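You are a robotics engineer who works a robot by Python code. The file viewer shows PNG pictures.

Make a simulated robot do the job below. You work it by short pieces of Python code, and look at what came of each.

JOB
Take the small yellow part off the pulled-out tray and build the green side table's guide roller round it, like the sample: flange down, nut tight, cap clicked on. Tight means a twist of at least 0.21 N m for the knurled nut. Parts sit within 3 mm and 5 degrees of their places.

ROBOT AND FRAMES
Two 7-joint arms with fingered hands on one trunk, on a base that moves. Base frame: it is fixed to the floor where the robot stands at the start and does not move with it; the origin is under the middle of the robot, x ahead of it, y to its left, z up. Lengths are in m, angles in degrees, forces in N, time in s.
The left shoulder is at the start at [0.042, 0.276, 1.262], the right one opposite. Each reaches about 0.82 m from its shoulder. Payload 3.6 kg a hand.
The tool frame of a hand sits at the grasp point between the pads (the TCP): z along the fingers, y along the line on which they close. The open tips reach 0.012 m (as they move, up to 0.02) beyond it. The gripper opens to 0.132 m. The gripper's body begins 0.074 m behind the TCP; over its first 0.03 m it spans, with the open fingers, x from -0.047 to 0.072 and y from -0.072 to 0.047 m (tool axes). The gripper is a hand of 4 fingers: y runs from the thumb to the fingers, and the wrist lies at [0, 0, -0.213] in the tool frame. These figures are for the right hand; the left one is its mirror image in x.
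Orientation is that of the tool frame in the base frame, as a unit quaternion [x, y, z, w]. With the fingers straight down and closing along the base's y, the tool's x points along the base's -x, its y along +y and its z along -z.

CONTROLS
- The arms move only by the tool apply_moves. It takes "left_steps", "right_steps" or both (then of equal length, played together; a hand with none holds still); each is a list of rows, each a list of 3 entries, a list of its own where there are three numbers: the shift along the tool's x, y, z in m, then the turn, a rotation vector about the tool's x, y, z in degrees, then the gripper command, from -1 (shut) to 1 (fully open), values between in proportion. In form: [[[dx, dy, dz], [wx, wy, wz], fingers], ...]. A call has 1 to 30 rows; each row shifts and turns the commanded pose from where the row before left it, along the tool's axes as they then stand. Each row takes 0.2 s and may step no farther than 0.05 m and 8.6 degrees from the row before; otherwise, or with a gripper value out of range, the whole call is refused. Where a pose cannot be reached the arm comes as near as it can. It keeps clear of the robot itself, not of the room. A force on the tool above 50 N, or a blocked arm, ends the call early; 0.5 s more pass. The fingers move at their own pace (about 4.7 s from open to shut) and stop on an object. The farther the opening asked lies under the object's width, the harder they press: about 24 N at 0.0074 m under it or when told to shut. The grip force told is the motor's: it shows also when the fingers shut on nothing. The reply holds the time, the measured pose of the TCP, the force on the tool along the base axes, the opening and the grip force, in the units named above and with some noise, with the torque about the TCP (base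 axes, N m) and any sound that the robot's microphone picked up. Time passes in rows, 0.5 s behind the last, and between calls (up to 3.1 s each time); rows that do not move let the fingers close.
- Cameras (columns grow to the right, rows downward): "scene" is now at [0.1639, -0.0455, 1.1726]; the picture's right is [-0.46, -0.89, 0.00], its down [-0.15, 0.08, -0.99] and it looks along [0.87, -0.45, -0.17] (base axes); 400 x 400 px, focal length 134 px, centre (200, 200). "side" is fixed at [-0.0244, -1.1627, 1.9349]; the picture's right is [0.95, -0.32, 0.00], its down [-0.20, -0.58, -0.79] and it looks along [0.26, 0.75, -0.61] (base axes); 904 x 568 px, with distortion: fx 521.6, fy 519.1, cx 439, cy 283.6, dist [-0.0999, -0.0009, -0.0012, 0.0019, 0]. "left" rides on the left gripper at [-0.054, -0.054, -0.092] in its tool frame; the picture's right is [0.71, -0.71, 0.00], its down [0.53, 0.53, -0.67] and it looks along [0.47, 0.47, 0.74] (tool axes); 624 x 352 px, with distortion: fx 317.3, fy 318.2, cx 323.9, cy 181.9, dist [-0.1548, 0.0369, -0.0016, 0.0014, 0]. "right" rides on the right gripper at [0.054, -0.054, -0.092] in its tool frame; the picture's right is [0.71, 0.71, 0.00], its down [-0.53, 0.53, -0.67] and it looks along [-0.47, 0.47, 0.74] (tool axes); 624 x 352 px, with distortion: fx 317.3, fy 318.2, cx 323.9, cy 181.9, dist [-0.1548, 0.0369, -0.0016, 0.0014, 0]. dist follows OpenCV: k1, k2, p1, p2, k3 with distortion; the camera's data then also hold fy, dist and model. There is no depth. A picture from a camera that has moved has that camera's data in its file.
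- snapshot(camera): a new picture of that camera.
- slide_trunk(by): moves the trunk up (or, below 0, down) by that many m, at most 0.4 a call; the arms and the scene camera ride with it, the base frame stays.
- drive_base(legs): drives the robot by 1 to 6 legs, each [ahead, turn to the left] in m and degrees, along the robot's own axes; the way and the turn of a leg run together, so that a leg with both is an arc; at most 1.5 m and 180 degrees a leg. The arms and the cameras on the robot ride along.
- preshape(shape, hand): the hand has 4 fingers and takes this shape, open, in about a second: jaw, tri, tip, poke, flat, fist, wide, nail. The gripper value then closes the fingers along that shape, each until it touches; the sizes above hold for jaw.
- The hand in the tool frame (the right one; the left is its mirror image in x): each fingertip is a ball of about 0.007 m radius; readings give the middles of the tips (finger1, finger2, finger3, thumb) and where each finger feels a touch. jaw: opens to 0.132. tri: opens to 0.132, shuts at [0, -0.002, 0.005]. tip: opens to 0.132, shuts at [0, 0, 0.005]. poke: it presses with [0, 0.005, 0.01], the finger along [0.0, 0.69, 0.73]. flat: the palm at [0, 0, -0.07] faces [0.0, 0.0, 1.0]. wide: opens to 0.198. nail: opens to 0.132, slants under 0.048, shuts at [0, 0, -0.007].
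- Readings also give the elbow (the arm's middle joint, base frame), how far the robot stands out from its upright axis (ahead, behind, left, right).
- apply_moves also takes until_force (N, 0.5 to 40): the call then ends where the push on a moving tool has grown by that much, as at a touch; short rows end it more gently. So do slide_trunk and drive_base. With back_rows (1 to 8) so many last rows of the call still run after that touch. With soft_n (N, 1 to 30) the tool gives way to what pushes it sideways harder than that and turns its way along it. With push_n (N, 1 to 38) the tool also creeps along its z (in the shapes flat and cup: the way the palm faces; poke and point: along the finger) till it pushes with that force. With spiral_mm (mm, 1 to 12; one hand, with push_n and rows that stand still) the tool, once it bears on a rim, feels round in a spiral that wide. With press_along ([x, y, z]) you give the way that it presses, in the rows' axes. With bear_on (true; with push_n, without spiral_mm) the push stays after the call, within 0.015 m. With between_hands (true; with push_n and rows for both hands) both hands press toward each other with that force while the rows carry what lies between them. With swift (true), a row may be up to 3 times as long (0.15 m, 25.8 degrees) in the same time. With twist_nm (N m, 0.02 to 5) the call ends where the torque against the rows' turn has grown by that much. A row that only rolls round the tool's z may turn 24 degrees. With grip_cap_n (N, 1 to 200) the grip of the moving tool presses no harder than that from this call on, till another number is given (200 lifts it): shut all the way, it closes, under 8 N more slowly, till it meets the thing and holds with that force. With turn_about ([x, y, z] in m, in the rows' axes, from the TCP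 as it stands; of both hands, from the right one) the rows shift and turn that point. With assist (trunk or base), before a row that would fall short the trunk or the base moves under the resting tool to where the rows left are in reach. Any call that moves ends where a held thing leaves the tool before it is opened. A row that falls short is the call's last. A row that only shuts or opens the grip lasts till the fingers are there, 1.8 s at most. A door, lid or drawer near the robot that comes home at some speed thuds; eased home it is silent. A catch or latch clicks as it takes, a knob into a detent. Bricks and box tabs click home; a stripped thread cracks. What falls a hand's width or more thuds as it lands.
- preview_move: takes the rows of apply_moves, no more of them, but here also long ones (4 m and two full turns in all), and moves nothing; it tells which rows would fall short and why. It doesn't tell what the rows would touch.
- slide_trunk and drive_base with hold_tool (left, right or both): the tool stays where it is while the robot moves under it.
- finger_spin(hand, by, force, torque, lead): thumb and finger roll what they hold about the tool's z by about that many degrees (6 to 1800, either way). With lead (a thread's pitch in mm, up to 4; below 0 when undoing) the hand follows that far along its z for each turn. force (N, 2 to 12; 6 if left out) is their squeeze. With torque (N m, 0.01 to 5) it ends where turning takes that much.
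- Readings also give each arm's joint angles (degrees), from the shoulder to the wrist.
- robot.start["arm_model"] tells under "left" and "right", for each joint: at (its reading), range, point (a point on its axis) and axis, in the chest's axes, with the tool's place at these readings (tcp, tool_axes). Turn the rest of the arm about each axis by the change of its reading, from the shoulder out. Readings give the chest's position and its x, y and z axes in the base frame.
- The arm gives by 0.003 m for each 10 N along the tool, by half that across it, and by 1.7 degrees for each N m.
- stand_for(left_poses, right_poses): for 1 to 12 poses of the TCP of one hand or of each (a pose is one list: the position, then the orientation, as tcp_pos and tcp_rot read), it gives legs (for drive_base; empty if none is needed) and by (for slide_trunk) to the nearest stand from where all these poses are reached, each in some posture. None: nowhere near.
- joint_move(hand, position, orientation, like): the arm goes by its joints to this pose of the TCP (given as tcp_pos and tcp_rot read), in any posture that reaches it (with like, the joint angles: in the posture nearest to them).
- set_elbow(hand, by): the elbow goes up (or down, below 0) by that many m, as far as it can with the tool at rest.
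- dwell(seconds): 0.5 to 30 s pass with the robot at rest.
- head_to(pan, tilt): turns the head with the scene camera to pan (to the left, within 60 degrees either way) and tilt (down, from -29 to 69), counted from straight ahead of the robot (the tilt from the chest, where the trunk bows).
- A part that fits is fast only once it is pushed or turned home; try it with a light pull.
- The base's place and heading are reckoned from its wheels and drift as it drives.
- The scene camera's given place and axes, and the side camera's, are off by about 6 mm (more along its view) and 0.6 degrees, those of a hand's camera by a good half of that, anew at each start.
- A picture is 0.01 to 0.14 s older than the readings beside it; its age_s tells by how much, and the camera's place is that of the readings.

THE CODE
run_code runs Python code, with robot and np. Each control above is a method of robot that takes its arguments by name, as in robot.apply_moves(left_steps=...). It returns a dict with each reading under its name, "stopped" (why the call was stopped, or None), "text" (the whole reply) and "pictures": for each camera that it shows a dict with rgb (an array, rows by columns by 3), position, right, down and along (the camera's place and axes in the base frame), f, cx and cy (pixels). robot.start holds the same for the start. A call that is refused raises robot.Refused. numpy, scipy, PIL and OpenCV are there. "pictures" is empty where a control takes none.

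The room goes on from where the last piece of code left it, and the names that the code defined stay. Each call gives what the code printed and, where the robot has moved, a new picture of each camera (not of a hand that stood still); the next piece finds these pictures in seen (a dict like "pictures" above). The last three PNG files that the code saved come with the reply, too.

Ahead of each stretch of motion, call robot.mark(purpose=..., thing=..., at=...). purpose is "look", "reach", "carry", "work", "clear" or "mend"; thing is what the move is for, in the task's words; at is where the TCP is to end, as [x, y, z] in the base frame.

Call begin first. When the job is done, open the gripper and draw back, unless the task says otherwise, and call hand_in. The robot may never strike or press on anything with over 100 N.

Request:
begin()

```text
The code runs in /workdir/runs/start0.
t: 0.0
left_tcp_pos: [0.4613, 0.3137, 1.272]
left_tcp_rot: [0.001, 1.0, 0.0, -0.002]
left_wrist_force: [-0.8, 0.0, -0.1]
left_moment: [0.03, 0.03, -0.02]
left_finger_gap: 0.1319
left_grasp_force: 0.1
left_shape: jaw
left_fingertips: [[-0.0734, -0.0009, 0.0053], [-0.0001, 0.073, 0.0045], [0.0731, -0.0003, 0.0048], [0.0002, -0.0726, 0.0053]]
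left_joint angles: [94.9, 67.1, -57.4, 86.8, -73.9, 114.6, -44.1]
left_elbow: [0.2603, 0.4812, 1.3567]
right_tcp_pos: [0.4092, -0.0901, 1.295]
right_tcp_rot: [0.0, 1.0, 0.001, -0.002]
right_wrist_force: [0.0, -0.3, -0.1]
right_moment: [-0.01, 0.0, -0.04]
right_finger_gap: 0.1318
right_grasp_force: 0.1
right_shape: jaw
right_fingertips: [[0.0711, 0.0001, 0.005], [0.0003, 0.0716, 0.005], [-0.0721, 0.0008, 0.0056], [0.0007, -0.0727, 0.0051]]
right_joint angles: [115.9, 44.2, -71.8, 86.5, 120.0, -103.0, -18.1]
right_elbow: [0.2986, -0.3457, 1.4303]
trunk travel left (down, up): [-0.517, 0.159]
robot x, y, heading: [-0.0014, 0.0014, -0.1]
stands out: [0.542, 0.252, 0.549, 0.408]
chest position: [0.002, 0.0007, 1.2399]
chest axes: [[1.0, -0.0001, -0.0085], [0.0001, 1.0, 0.0], [0.0085, 0.0, 1.0]]
head pan, tilt: [-27.4, 9.7]
at 0 s; pictures: scene, right, left, side
```

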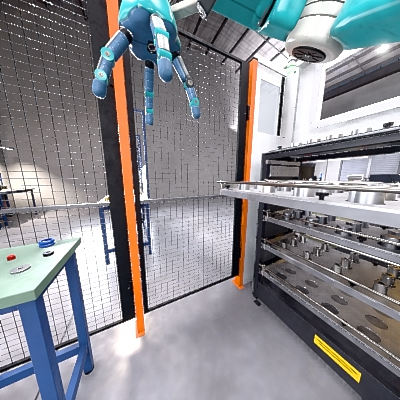

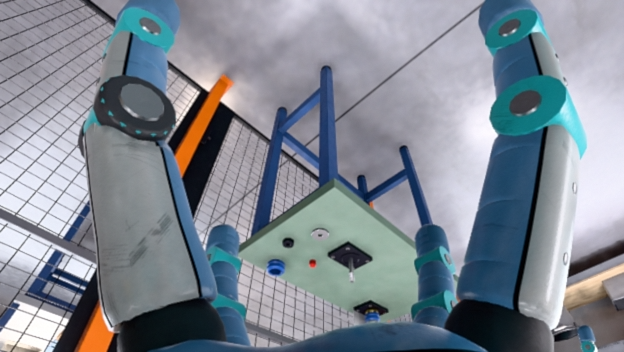

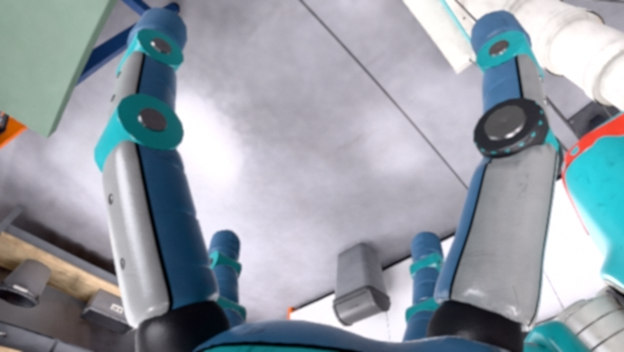

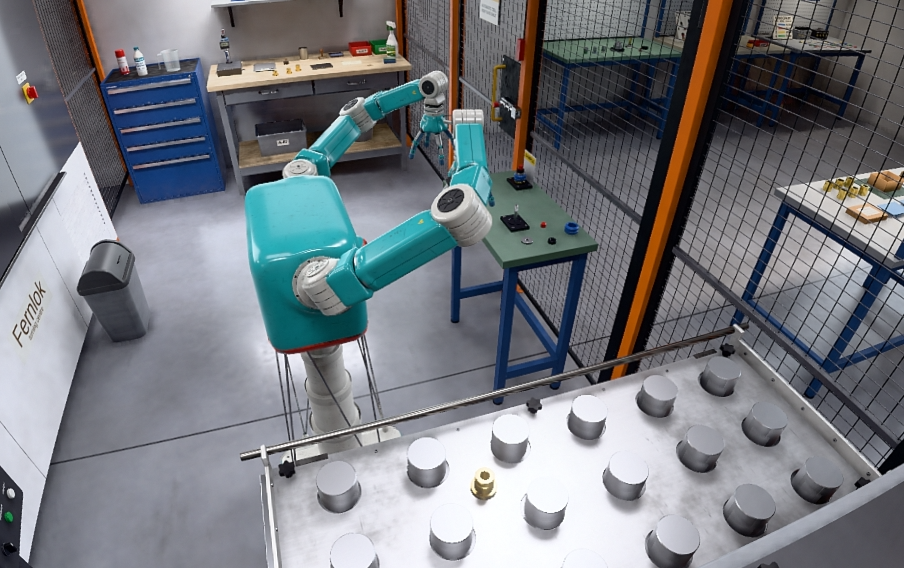

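```python
import numpy as np, cv2, json
from PIL import Image
S=robot.start
print(S.keys())
for k,v in S['pictures'].items():
    print(k,{a:(b if a!='rgb' else b.shape) for a,b in v.items()})
print(S['arm_model'])
def crop(p,box,s,name):
    im=Image.fromarray(p['rgb'] if isinstance(p,dict) else p).crop(box)
    im=im.resize((int(im.width*s),int(im.height*s)),Image.BICUBIC); im.save(name)
crop(S['pictures']['side'],(470,150,620,280),7,'a.png')
crop(S['pictures']['side'],(440,440,530,530),9,'b.png')
crop(S['pictures']['right'],(230,170,430,330),5,'c.png')
```

```text
dict_keys(['stopped', 'text', 't', 'left_tcp_pos', 'left_tcp_rot', 'left_wrist_force', 'left_moment', 'left_finger_gap', 'left_grasp_force', 'left_shape', 'left_fingertips', 'left_joint angles', 'left_elbow', 'right_tcp_pos', 'right_tcp_rot', 'right_wrist_force', 'right_moment', 'right_finger_gap', 'right_grasp_force', 'right_shape', 'right_fingertips', 'right_joint angles', 'right_elbow', 'trunk travel left (down, up)', 'robot x, y, heading', 'stands out', 'chest position', 'chest axes', 'head pan, tilt', 'pictures', 'arm_model'])
scene {'position': array([ 0.1639, -0.0455,  1.1726]), 'right': array([-4.607e-01, -8.876e-01,  4.000e-04]), 'down': array([-0.15  ,  0.0774, -0.9856]), 'along': array([ 0.8748, -0.4541, -0.1688]), 'f': 134.0, 'cx': 200.0, 'cy': 200.0, 'age_s': 0.104, 'rgb': (400, 400, 3)}
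right {'position': array([ 0.3556, -0.1456,  1.3872]), 'right': array([-0.7072,  0.707 ,  0.0024]), 'down': array([0.5263, 0.5242, 0.6695]), 'along': array([ 0.4721,  0.4748, -0.7428]), 'f': 317.3, 'cx': 323.9, 'cy': 181.9, 'fy': 318.2, 'dist': array([-0.1548,  0.0369, -0.0016,  0.0014,  0.    ]), 'model': 'radial', 'age_s': 0.111, 'rgb': (352, 624, 3)}
left {'position': array([0.5147, 0.2599, 1.3632]), 'right': array([-0.7056, -0.7086,  0.0008]), 'down': array([-0.5269,  0.5254,  0.6681]), 'along': array([-0.4739,  0.471 , -0.744 ]), 'f': 317.3, 'cx': 323.9, 'cy': 181.9, 'fy': 318.2, 'dist': array([-0.1548,  0.0369, -0.0016,  0.0014,  0.    ]), 'model': 'radial', 'age_s': 0.113, 'rgb': (352, 624, 3)}
side {'position': array([-0.0244, -1.1627,  1.9349]), 'right': array([ 0.9465, -0.3228,  0.    ]), 'down': array([-0.1973, -0.5786, -0.7913]), 'along': array([ 0.2554,  0.749 , -0.6114]), 'f': 521.6, 'cx': 439.0, 'cy': 283.6, 'fy': 519.1, 'dist': array([-0.0999, -0.0009, -0.0012,  0.0019,  0.    ]), 'model': 'radial', 'age_s': 0.102, 'rgb': (568, 904, 3)}
{'left': {'at': [94.94, 67.11, -57.38, 86.79, -73.92, 114.57, -44.12], 'range': [[-66.0, 170.0], [-23.0, 147.0], [-147.0, 147.0], [2.0, 144.0], [-164.0, 164.0], [-115.0, 115.0], [-172.0, 172.0]], 'point': [[0.0188, 0.2145, 0.0015], [0.0389, 0.2761, 0.0224], [0.0989, 0.343, 0.0486], [0.2563, 0.4789, 0.1215], [0.3321, 0.4407, 0.1678], [0.4555, 0.313, 0.2504], [0.4559, 0.3129, 0.1954]], 'axis': [[0.0003, -0.9553, -0.2955], [-0.0871, -0.2944, 0.9517], [-0.6412, -0.7146, -0.2797], [0.4843, -0.0941, -0.8698], [-0.6302, 0.6521, -0.4215], [0.7173, 0.6968, 0.0056], [-0.0084, 0.0007, 1.0]], 'slides': [False, False, False, False, False, False, False], 'tcp': [0.4573, 0.3128, 0.0375], 'tool_axes': [[-1.0, -0.0008, -0.0084], [-0.0008,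 1.0, -0.0007], [0.0084, -0.0007, -1.0]]}, 'right': {'at': [115.87, 44.23, -71.76, 86.52, 120.04, -103.03, -18.08], 'range': [[-66.0, 170.0], [-23.0, 147.0], [-147.0, 147.0], [2.0, 144.0], [-164.0, 164.0], [-115.0, 115.0], [-172.0, 172.0]], 'point': [[0.0188, -0.2146, 0.0015], [0.0369, -0.2741, 0.0291], [0.1119, -0.304, 0.0765], [0.2942, -0.3462, 0.1929], [0.3447, -0.2718, 0.2284], [0.4034, -0.0905, 0.2734], [0.4038, -0.0904, 0.2184]], 'axis': [[-0.0003, -0.9553, 0.2955], [0.437, -0.2659, -0.8592], [0.801, -0.3195, 0.5063], [-0.5431, -0.0321, 0.839], [0.2999, 0.9259, 0.2296], [0.9508, -0.3097, 0.007], [0.0079, 0.0018, -1.0]], 'slides': [False, False, False, False, False, False, False], 'tcp': [0.4051, -0.0901, 0.0605], 'tool_axes': [[-1.0, -0.0007, -0.0079], [-0.0007, 1.0, 0.0018], [0.0079, 0.0018, -1.0]]}}
at 0 s; pictures: a.png, b.png, c.png
```

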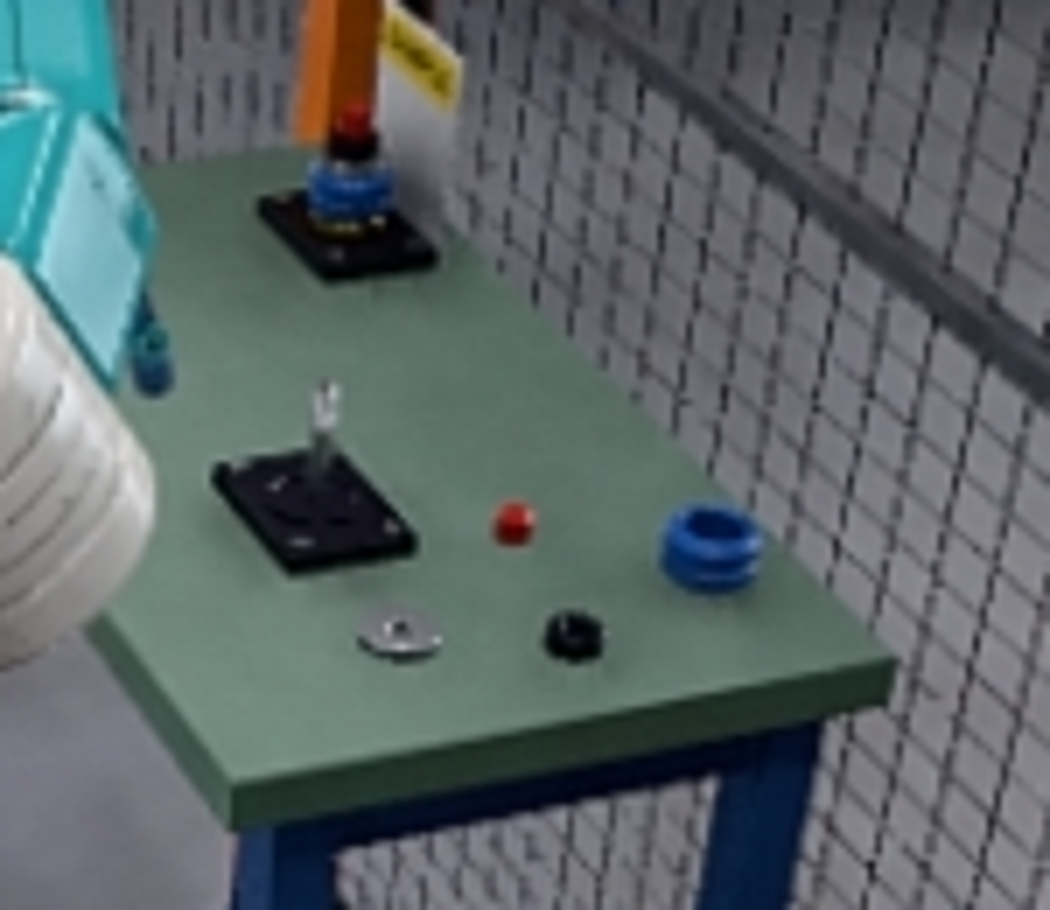

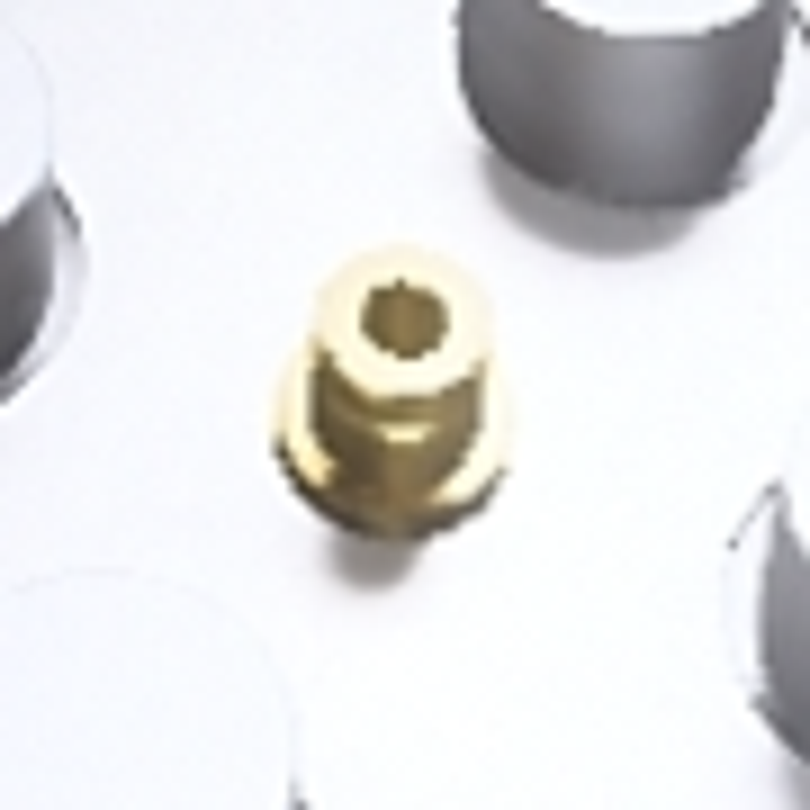

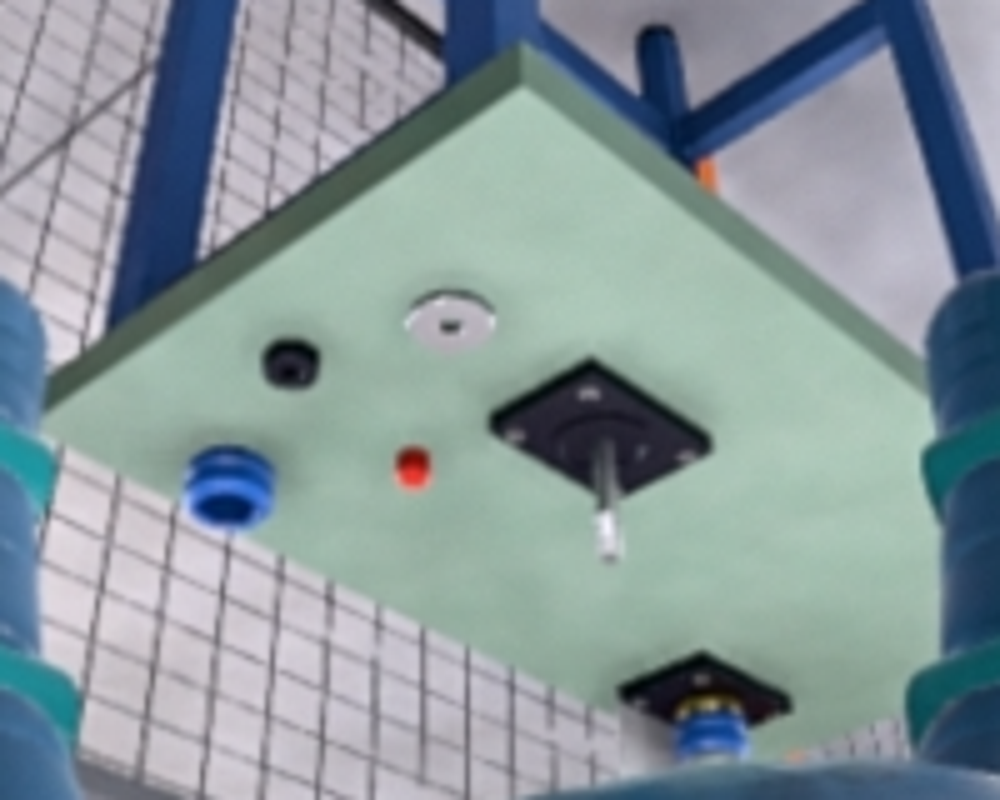

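```python
from scipy.spatial.transform import Rotation as Rot
def KD(p):
    K=np.array([[p['f'],0,p['cx']],[0,p.get('fy',p['f']),p['cy']],[0,0,1.]])
    D=np.array(p.get('dist',np.zeros(5)),float)
    return K,D
def Rc(p): return np.array([p['right'],p['down'],p['along']]).T
def ray(p,uv):
    K,D=KD(p)
    n=cv2.undistortPointsIter(np.array([[uv]],float),K,D,None,None,(3,100,1e-9))[0,0]
    d=Rc(p)@np.array([n[0],n[1],1.]); return np.array(p['position']),d/np.linalg.norm(d)
def proj(p,X):
    K,D=KD(p); X=np.atleast_2d(np.array(X,float))
    c=(X-np.array(p['position']))@Rc(p)
    return cv2.projectPoints(c,np.zeros(3),np.zeros(3),K,D)[0][:,0]
def tri(*obs):
    A=np.zeros((3,3));b=np.zeros(3);rs=[ray(p,uv) for p,uv in obs]
    for o,d in rs:
        M=np.eye(3)-np.outer(d,d);A+=M;b+=M@o
    X=np.linalg.solve(A,b)
    return X,[round(float(np.linalg.norm(np.cross(X-o,d))),4) for o,d in rs]
def onz(p,uv,z):
    o,d=ray(p,uv); return o+d*(z-o[2])/d[2]
np.set_printoptions(precision=4,suppress=True)
P0=S['pictures']
sa=lambda x,y:(470+x/7,150+y/7)
ra=lambda x,y:(230+x/5,170+y/5)
for n,a,b in [('washer',(400,633),(450,325)),('nut',(574,635),(291,364)),('cap',(514,523),(413,468)),('roller',(712,547),(230,488)),('posttop',(327,385),(610,557)),('corner',(232,787),(524,84)),('corner2',(895,657),(45,415)),('platecorner',(292,562),(592,372))]:
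    print(n,*tri((P0['side'],sa(*a)),(P0['right'],ra(*b))))
crop(P0['scene'],(200,150,400,250),6,'a.png')
crop(P0['scene'],(0,220,100,320),8,'b.png')
for z in (1.1,1.12,1.14,1.16,1.18): print(z,onz(P0['side'],(440+392/9,440+430/9),z))
```

```text
washer [0.8499 0.3368 0.8357] [0.0027, 0.0027]
nut [0.9321 0.2917 0.8441] [0.0016, 0.0016]
cap [0.959  0.4118 0.843 ] [0.0024, 0.0024]
roller [1.0466 0.3404 0.8511] [0.0021, 0.0021]
posttop [0.8636 0.4768 0.9168] [0.0029, 0.0029]
corner [0.706  0.2449 0.823 ] [0.0007, 0.0007]
corner2 [1.1075 0.2384 0.8233] [0.0012, 0.0012]
platecorner [0.8276 0.4295 0.8315] [0.0022, 0.0022]
1.1 [ 0.208  -0.7226  1.1   ]
1.12 [ 0.2024 -0.7332  1.12  ]
1.14 [ 0.1968 -0.7437  1.14  ]
1.16 [ 0.1913 -0.7543  1.16  ]
1.18 [ 0.1857 -0.7648  1.18  ]
at 0 s; pictures: a.png, b.png
```

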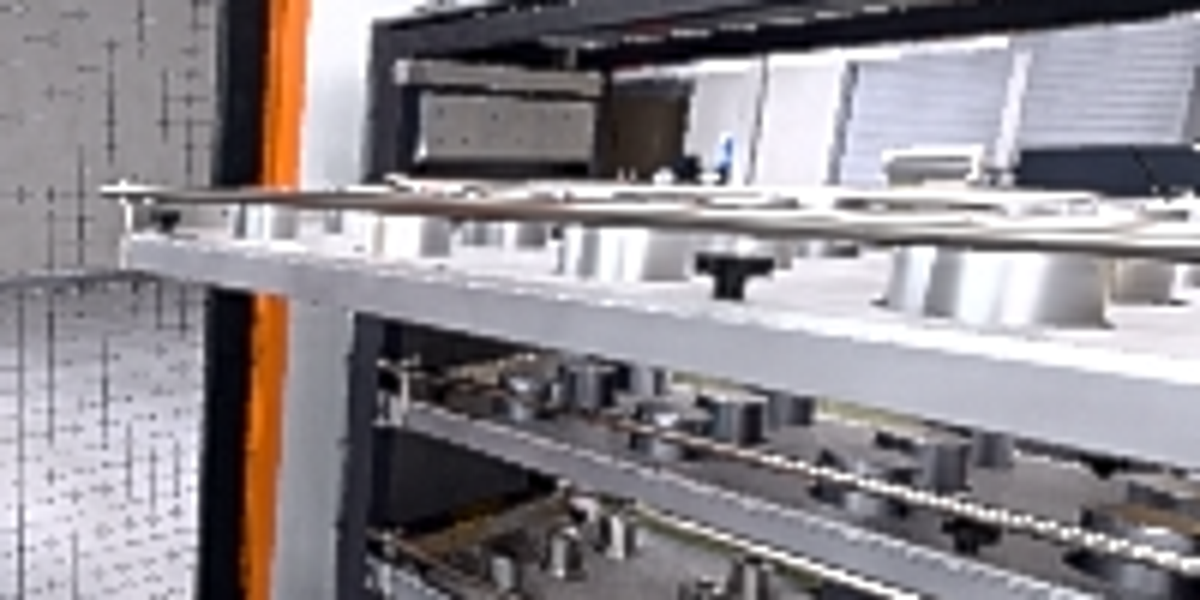

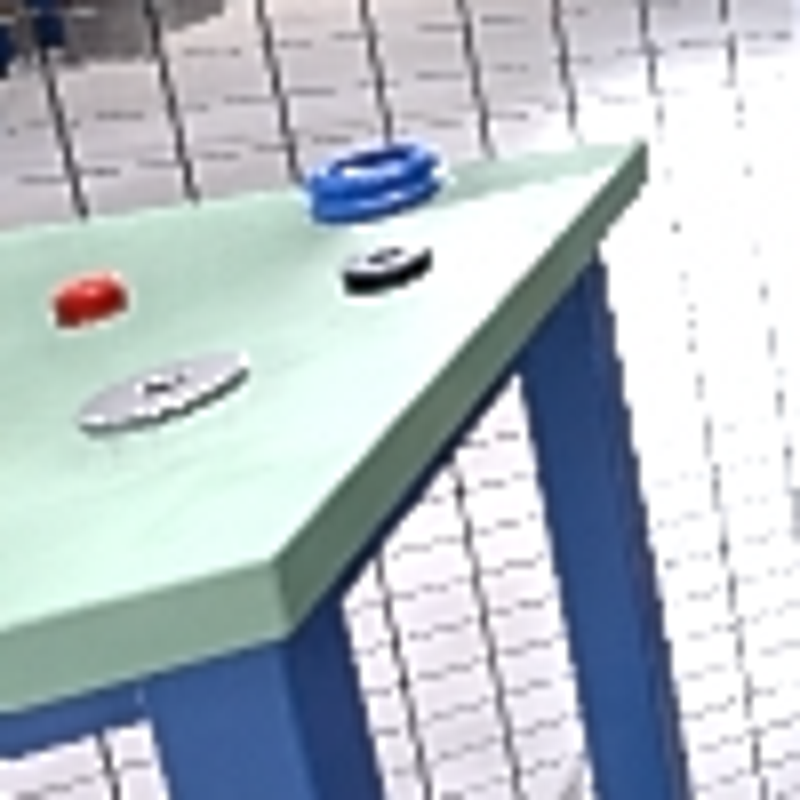

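```python
crop(P0['side'],(400,380,640,540),5,'a.png')
crop(P0['side'],(680,300,780,410),8,'b.png')
sc=lambda x,y:(200+x/6,150+y/6)
print('knob',*tri((P0['side'],(534.5,404)),(P0['scene'],sc(735,260))))
print('knob2',*tri((P0['side'],(727.5,349)),(P0['scene'],sc(165,218))))
print('hend',*tri((P0['side'],(746,328)),(P0['scene'],sc(103,191))))
print('cyl',*tri((P0['side'],(509.5,430)),(P0['scene'],sc(1000,235))))
ims=[robot.snapshot(camera='side') for i in range(1)]
print(ims[0].keys(), ims[0]['text'])
```

```text
knob [ 0.3659 -0.598   1.1214] [0.0015, 0.0015]
knob2 [ 0.8559 -0.604   1.1151] [0.0023, 0.0023]
hend [ 0.9294 -0.5764  1.1389] [0.0019, 0.0019]
cyl [ 0.2863 -0.6497  1.1389] [0.0013, 0.0013]
dict_keys(['stopped', 'text', 'taken', 'pictures']) taken
at 0 s; pictures: a.png, b.png
```

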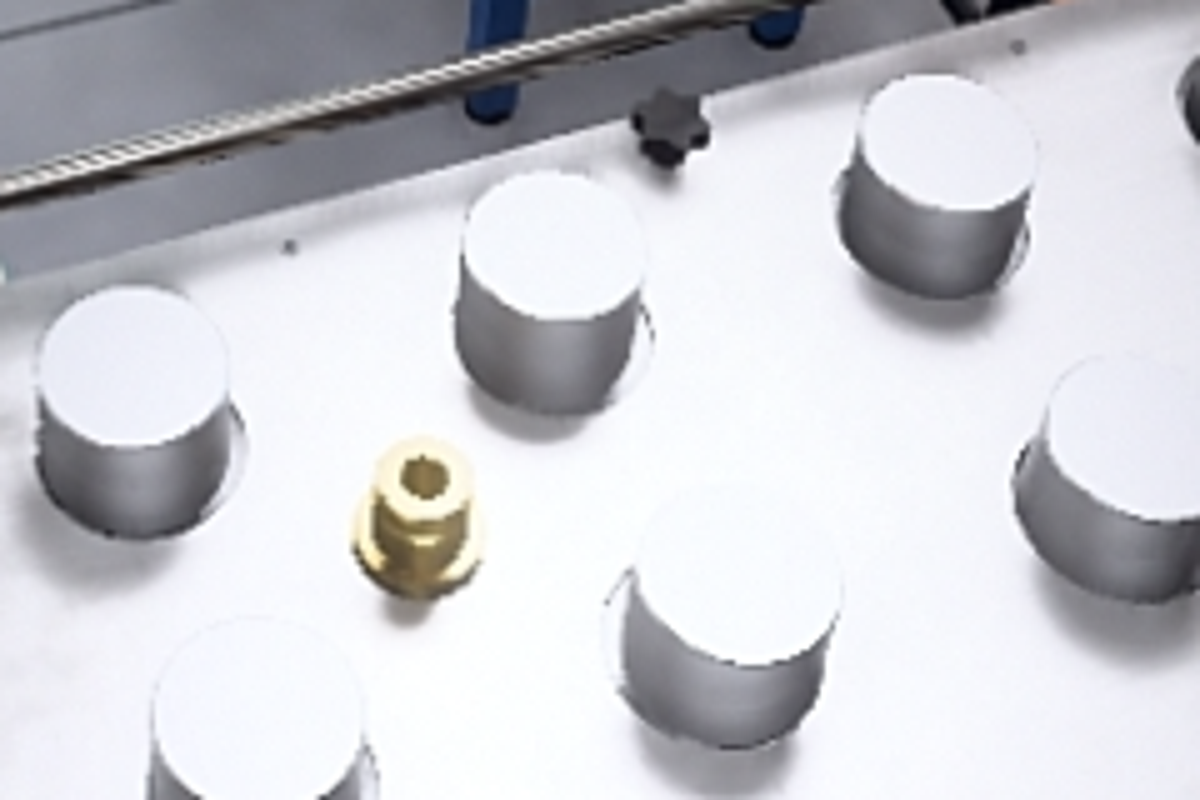

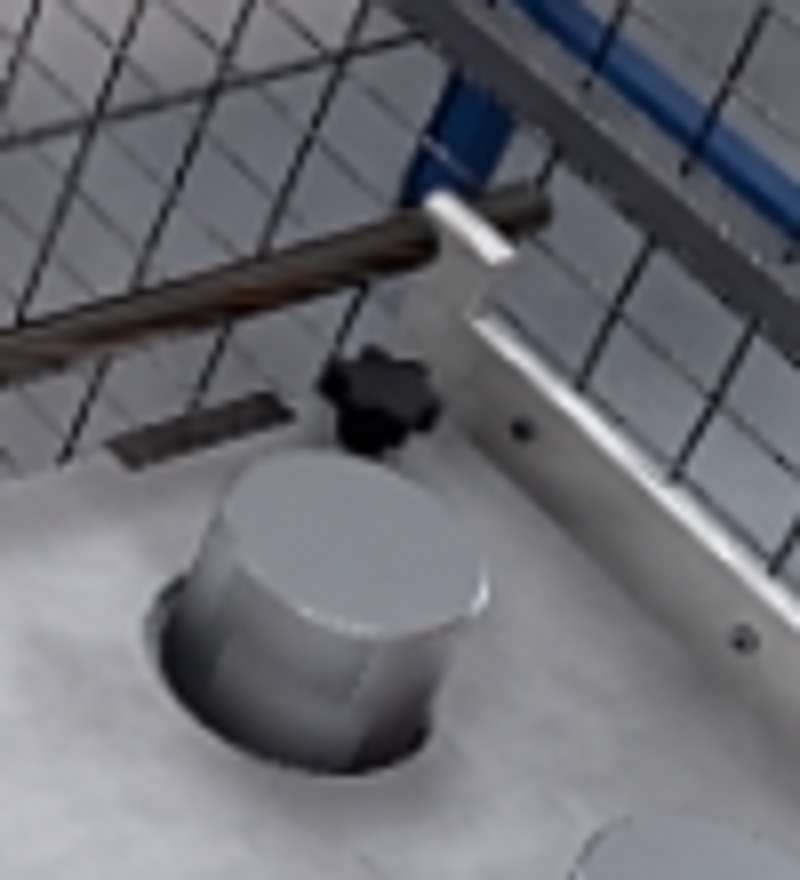

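```python
last=S
def pose(r=None,h='right'):
    r=r or last
    return np.array(r[h+'_tcp_pos'],float),Rot.from_quat(r[h+'_tcp_rot'])
DOWN=Rot.from_quat([0,1,0,0])
def Rz(a): return Rot.from_euler('z',a,degrees=True)*DOWN
def rows_from(p0,R0,ps,Rs,gs):
    rows=[]
    for p,R,g in zip(ps,Rs,gs):
        d=R0.inv().apply(np.array(p)-p0); w=(R0.inv()*R).as_rotvec(degrees=True)
        rows.append([d.tolist(),w.tolist(),float(g)]); p0=np.array(p);R0=R
    return rows
def gv(gap): return float(np.clip(2*gap/0.132-1,-1,1))
p0,R0=pose()
for yaw in (0,-90):
    rows=rows_from(p0,R0,[[0.36,-0.45,1.28],[0.208,-0.7226,1.23],[0.208,-0.7226,1.125]],[Rz(yaw/2),Rz(yaw),Rz(yaw)],[1,0,0])
    print(robot.preview_move(right_steps=rows)['text'])
q=[0,1,0,0]
T=[[0.85,0.337,0.83]+q,[0.932,0.292,0.83]+q,[0.959,0.412,0.83]+q,[1.047,0.34,0.84]+q,[1.047,0.34,0.96]+q,[0.864,0.477,0.85]+q,[0.864,0.477,1.02]+q]
print(robot.stand_for(right_poses=T))
print(robot.stand_for(left_poses=T))
for z in (1.13,1.135,1.14,1.145): print(z,onz(P0['side'],(440+404/9,440+319/9),z))
for uv in [(613,380),(400,432),(497,403),(455,321),(555,388)]: print(uv,onz(P0['side'],uv,0))
```

```text
every row is in reach
right fingertips at the last pose, as now bent (base frame): [[0.136, -0.723, 1.121], [0.208, -0.651, 1.121], [0.28, -0.723, 1.121], [0.208, -0.796, 1.121]]
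every row is in reach
right fingertips at the last pose, as now bent (base frame): [[0.208, -0.651, 1.121], [0.28, -0.723, 1.121], [0.208, -0.795, 1.121], [0.135, -0.723, 1.121]]
{'stopped': None, 'text': 'legs: [[0.0, 45.0], [0.7425, 0.0], [0.0, -30.0]]\nby: 0.0', 'legs': [[0.0, 45.0], [0.7425, 0.0], [0.0, -30.0]], 'by': 0.0, 'pictures': {}}
{'stopped': None, 'text': 'legs: [[0.6, 0.0]]\nby: 0.0', 'legs': [[0.6, 0.0]], 'by': 0.0, 'pictures': {}}
1.13 [ 0.2109 -0.7171  1.13  ]
1.135 [ 0.2094 -0.7199  1.135 ]
1.14 [ 0.208  -0.7227  1.14  ]
1.145 [ 0.2065 -0.7254  1.145 ]
(613, 380) [1.3447 0.1875 0.    ]
(400, 432) [0.2676 0.234  0.    ]
(497, 403) [0.7438 0.2467 0.    ]
(455, 321) [0.7578 0.8559 0.    ]
(555, 388) [1.0471 0.2387 0.    ]
at 0 s; pictures: scene, side
```

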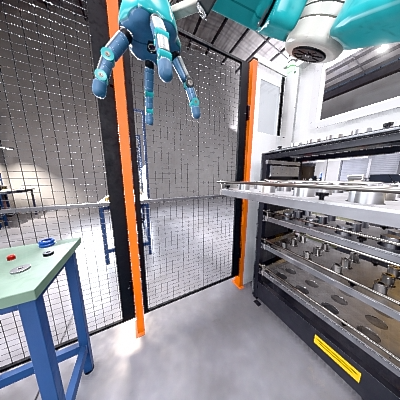

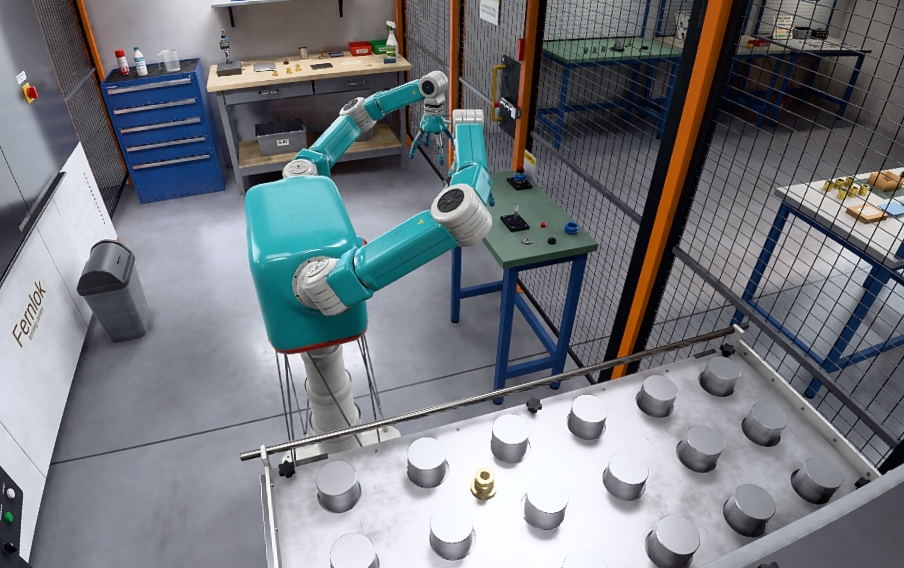

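```python
from scipy.interpolate import CubicSpline, BSpline
from scipy.spatial.transform import Slerp
from scipy.special import comb
LOG=[]
cmd={'right':[np.array(S['right_tcp_pos'],float),DOWN,1.0],'left':[np.array(S['left_tcp_pos'],float),DOWN,1.0]}
def bez(C,n=400):
    C=np.array(C,float);k=len(C)-1;t=np.linspace(0,1,n)[:,None]
    return sum(comb(k,i)*t**i*(1-t)**(k-i)*C[i] for i in range(k+1))
def plan(ctrl,R1=None,g=None,h='right',vmax=0.042,nmin=2,gramp=False):
    p0,R0,g0=cmd[h]; R1=R0 if R1 is None else R1; g=g0 if g is None else g
    B=bez([p0]+list(ctrl)); s=np.r_[0,np.cumsum(np.linalg.norm(np.diff(B,axis=0),axis=1))]+np.linspace(0,1e-9,len(B))
    ang=np.degrees((R0.inv()*R1).magnitude())
    for n in range(nmin,200):
        w=np.array([min(1,(i+0.8)/3,(n-i-0.3)/3.5) for i in range(n)]); w/=w.sum()
        if w.max()*s[-1]<=vmax and w.max()*ang<=8: break
    u=np.clip(np.cumsum(w),0,1)
    ps=np.array([np.interp(u*s[-1],s,B[:,k]) for k in range(3)]).T
    Rs=Slerp([0,1],Rot.concatenate([R0,R1]))(u)
    return rows_from(p0,R0,ps,list(Rs),[g]*n),[np.array(ctrl[-1],float),R1,g]
def show(r,h='right'):
    print('stopped:',r['stopped'])
    for l in r['text'].split('\n'):
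        if not l.startswith('left_' if h=='right' else 'right_') and not l.startswith(('chest axes','head pan')): print(l)
def note(r,h='right'):
    global last
    last=r; LOG.append(r); show(r,h); return r
def go(ctrl,R1=None,g=None,h='right',vmax=0.042,nmin=2,**kw):
    rows,end=plan(ctrl,R1,g,h,vmax,nmin)
    r=robot.apply_moves(**{h+'_steps':rows},**kw)
    cmd[h]=end
    if r['stopped']: cmd[h][0]=np.array(r[h+'_tcp_pos'],float)
    return note(r,h)
tgt=[0.208,-0.7226,1.20]
rows,_=plan([[0.47,-0.42,1.29],[0.25,-0.70,1.28],tgt],g=gv(0.07))
print(len(rows),robot.preview_move(right_steps=rows)['text'])
robot.mark(purpose='reach',thing='small yellow part',at=tgt)
r=go([[0.47,-0.42,1.29],[0.25,-0.70,1.28],tgt],g=gv(0.07))
```

```text
20 every row is in reach
right fingertips at the last pose, as now bent (base frame): [[0.135, -0.723, 1.196], [0.207, -0.651, 1.196], [0.279, -0.723, 1.195], [0.208, -0.796, 1.195]]
stopped: None
t: 5.1
right_tcp_pos: [0.2079, -0.7241, 1.2004]
right_tcp_rot: [0.0, 1.0, 0.001, -0.002]
right_wrist_force: [0.4, -0.1, -0.8]
right_moment: [-0.01, 0.06, 0.0]
right_finger_gap: 0.0689
right_grasp_force: 0.1
right_shape: jaw
right_fingertips: [[0.0405, -0.0002, 0.0052], [-0.0004, 0.0418, 0.0052], [-0.0411, 0.0002, 0.0045], [-0.0005, -0.0415, 0.0057]]
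right_joint angles: [88.3, 125.7, -85.6, 78.6, 105.4, -101.0, -118.0]
right_elbow: [-0.0294, -0.5667, 1.3573]
right joints allow a turn about the tool's z of: [290.0, -50.0]
trunk travel left (down, up): [-0.517, 0.159]
robot x, y, heading: [-0.0014, 0.0014, -0.1]
stands out: [0.542, 0.251, 0.548, 0.802]
chest position: [0.0024, -0.0007, 1.2387]
at 5 s; pictures: scene, right, side
```

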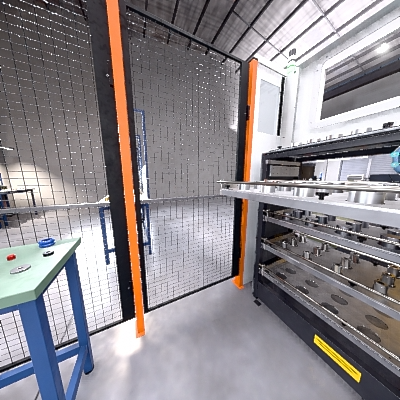

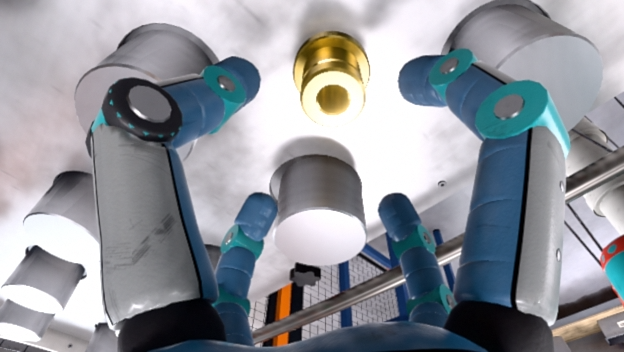

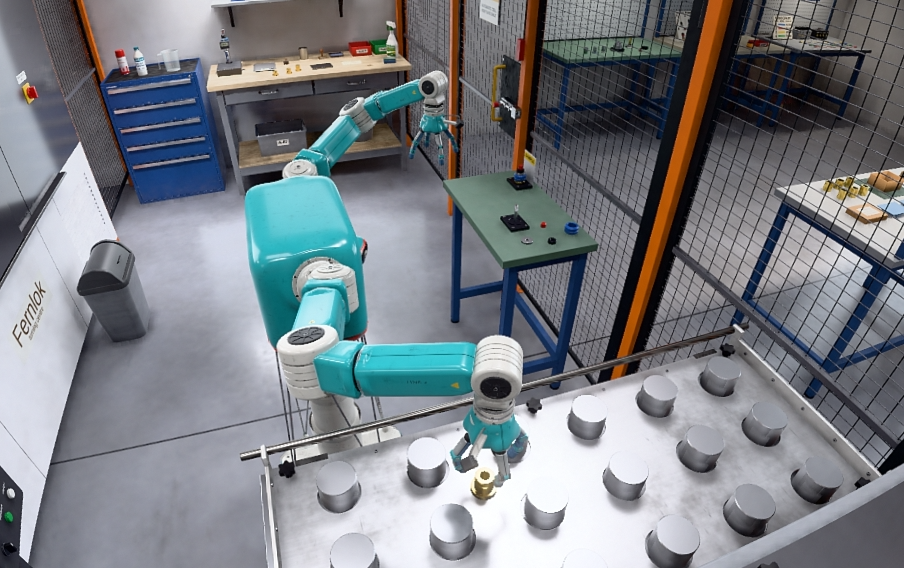

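```python
def avg(cam,n=4):
    ps=[robot.snapshot(camera=cam)['pictures'][cam] for i in range(n)]
    p=dict(ps[0]); p['rgb']=np.mean([q['rgb'].astype(float) for q in ps],0).round().astype(np.uint8)
    for k in ('position','right','down','along'): p[k]=np.mean([q[k] for q in ps],0)
    p['spread']=np.std([q['position'] for q in ps],0)
    return p
A1=avg('right'); print(A1['position'],A1['spread'],seen['right']['position'])
r1=last
p,R=pose()
print('cam in tool',R.inv().apply(A1['position']-p), R.inv().apply(Rc(A1).T))
def circ(c,r,n=90):
    t=np.linspace(0,2*np.pi,n); return np.array(c)+r*np.c_[np.cos(t),np.sin(t),0*t]
def overlay(p,box,s,name,curves=(),pts=(),gamma=1):
    a=p['rgb'] if gamma==1 else (255*(p['rgb']/255.)**gamma).astype(np.uint8)
    im=Image.fromarray(a).crop(box); im=np.array(im.resize((int(im.width*s),int(im.height*s)),Image.BICUBIC))
    for c in curves:
        uv=(np.array(c)-np.array(box[:2]))*s
        cv2.polylines(im,[np.round(uv*16).astype(np.int32)],False,(255,0,255),1,cv2.LINE_AA,4)
    for q in pts:
        uv=(np.array(q)-np.array(box[:2]))*s
        cv2.drawMarker(im,tuple(int(round(v)) for v in uv),(255,0,0),cv2.MARKER_CROSS,14,1)
    Image.fromarray(im).save(name)
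def sph(p,c,r):
    d=c-p['position'];L=np.linalg.norm(d);d/=L;a=np.cross(d,[0.3,0.1,1]);a/=np.linalg.norm(a);b=np.cross(d,a)
    t=np.linspace(0,2*np.pi,60)[:,None]; return proj(p,c+r*L/np.sqrt(L*L-r*r)*(np.cos(t)*a+np.sin(t)*b))
tips=p+R.apply(np.array(last['right_fingertips']))
overlay(A1,(200,10,460,250),4,'a.png',[sph(A1,t,0.007) for t in tips]+[proj(A1,circ([0.208,-0.7226,1.14],0.017)),proj(A1,circ([0.208,-0.7226,1.10],0.023))],proj(A1,tips))
crop(A1,(280,20,385,135),9,'b.png')
S1=avg('side'); crop(S1,(430,410,550,520),8,'c.png')
```

```text
[ 0.1525 -0.7782  1.2936] [0. 0. 0.] [ 0.1525 -0.7782  1.2936]
cam in tool [ 0.0558 -0.0539 -0.0931] [[ 0.7074  0.7068  0.0012]
 [-0.5244  0.5261 -0.6694]
 [-0.4738  0.4728  0.743 ]]
at 5 s; pictures: a.png, b.png, c.png
```

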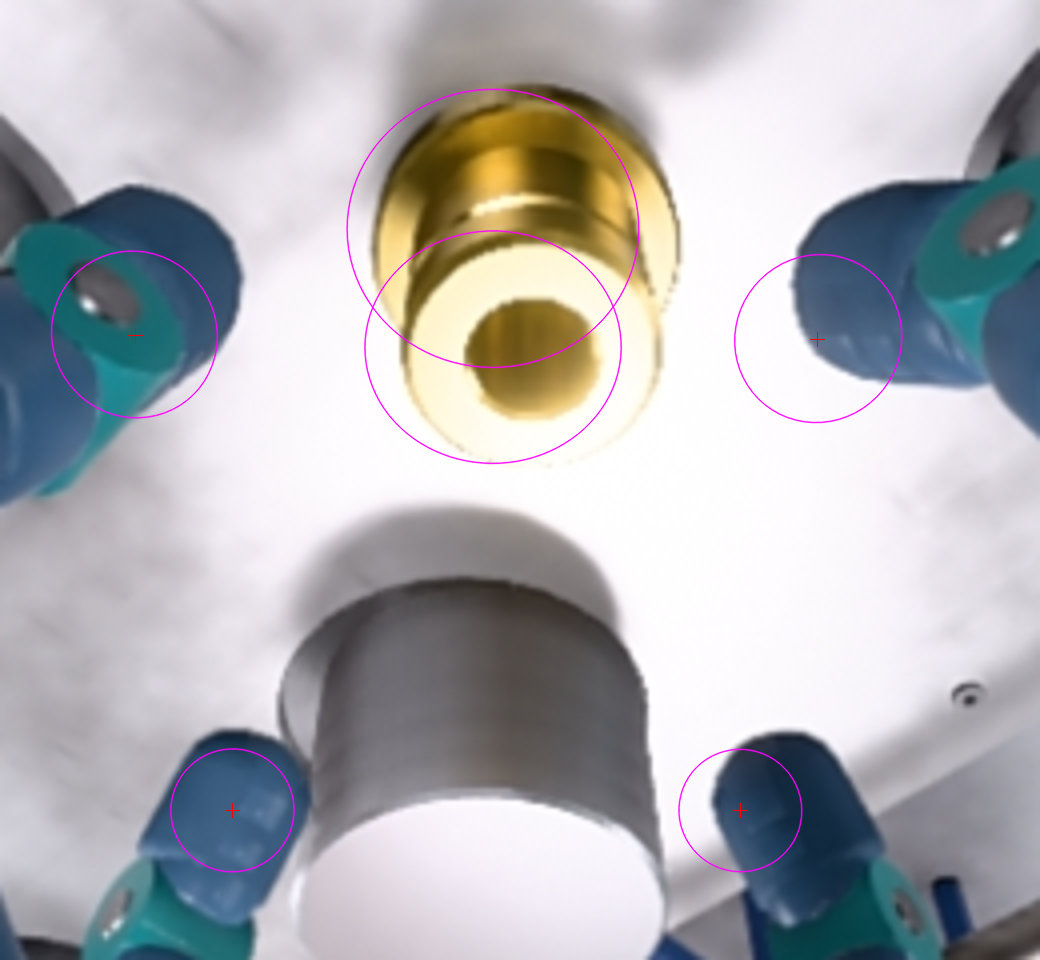

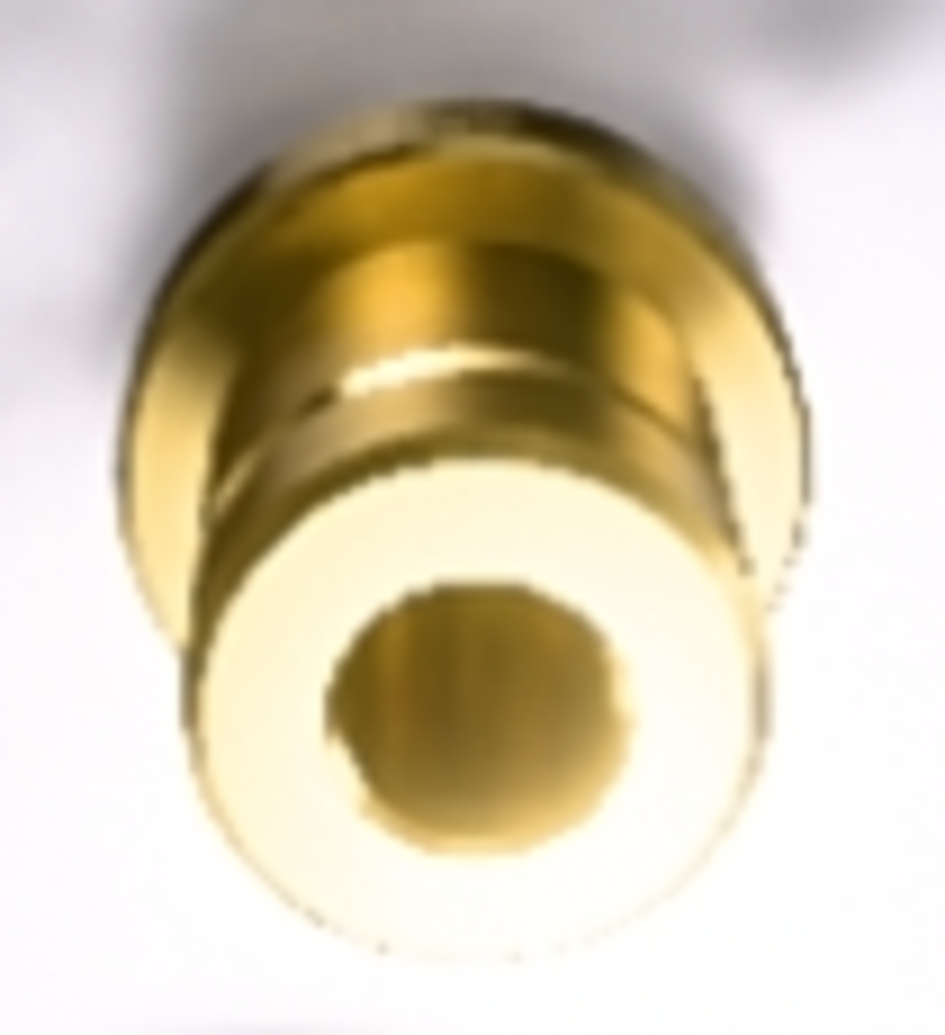

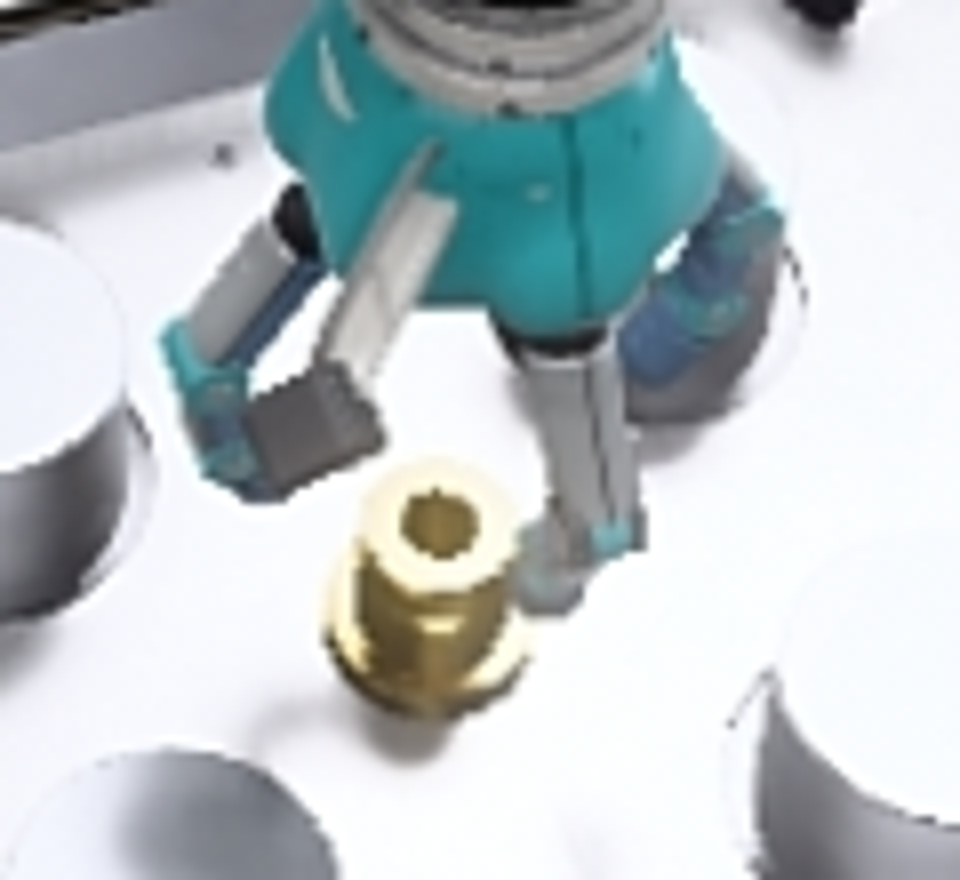

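```python
def tiles(p,centres,half,s,name,cols=4):
    ims=[]
    for (u,v) in centres:
        im=Image.fromarray(p['rgb']).crop((u-half,v-half,u+half,v+half)).resize((2*half*s,2*half*s),Image.BICUBIC); ims.append(np.array(im))
    while len(ims)%cols: ims.append(ims[0]*0)
    Image.fromarray(np.vstack([np.hstack(ims[i:i+cols]) for i in range(0,len(ims),cols)])).save(name)
tiles(A1,[(448,64),(228,84),(426,238),(230,238),(510,106),(148,104),(424,300),(230,300)],25,6,'a.png')
tiles(P0['right'],[(510,28),(150,26),(444,256),(214,252),(524,102),(142,102),(444,300),(214,300)],25,6,'b.png')
crop(A1,(0,0,624,352),2.4,'c.png')
```

```text
at 5 s; pictures: a.png, b.png, c.png
```

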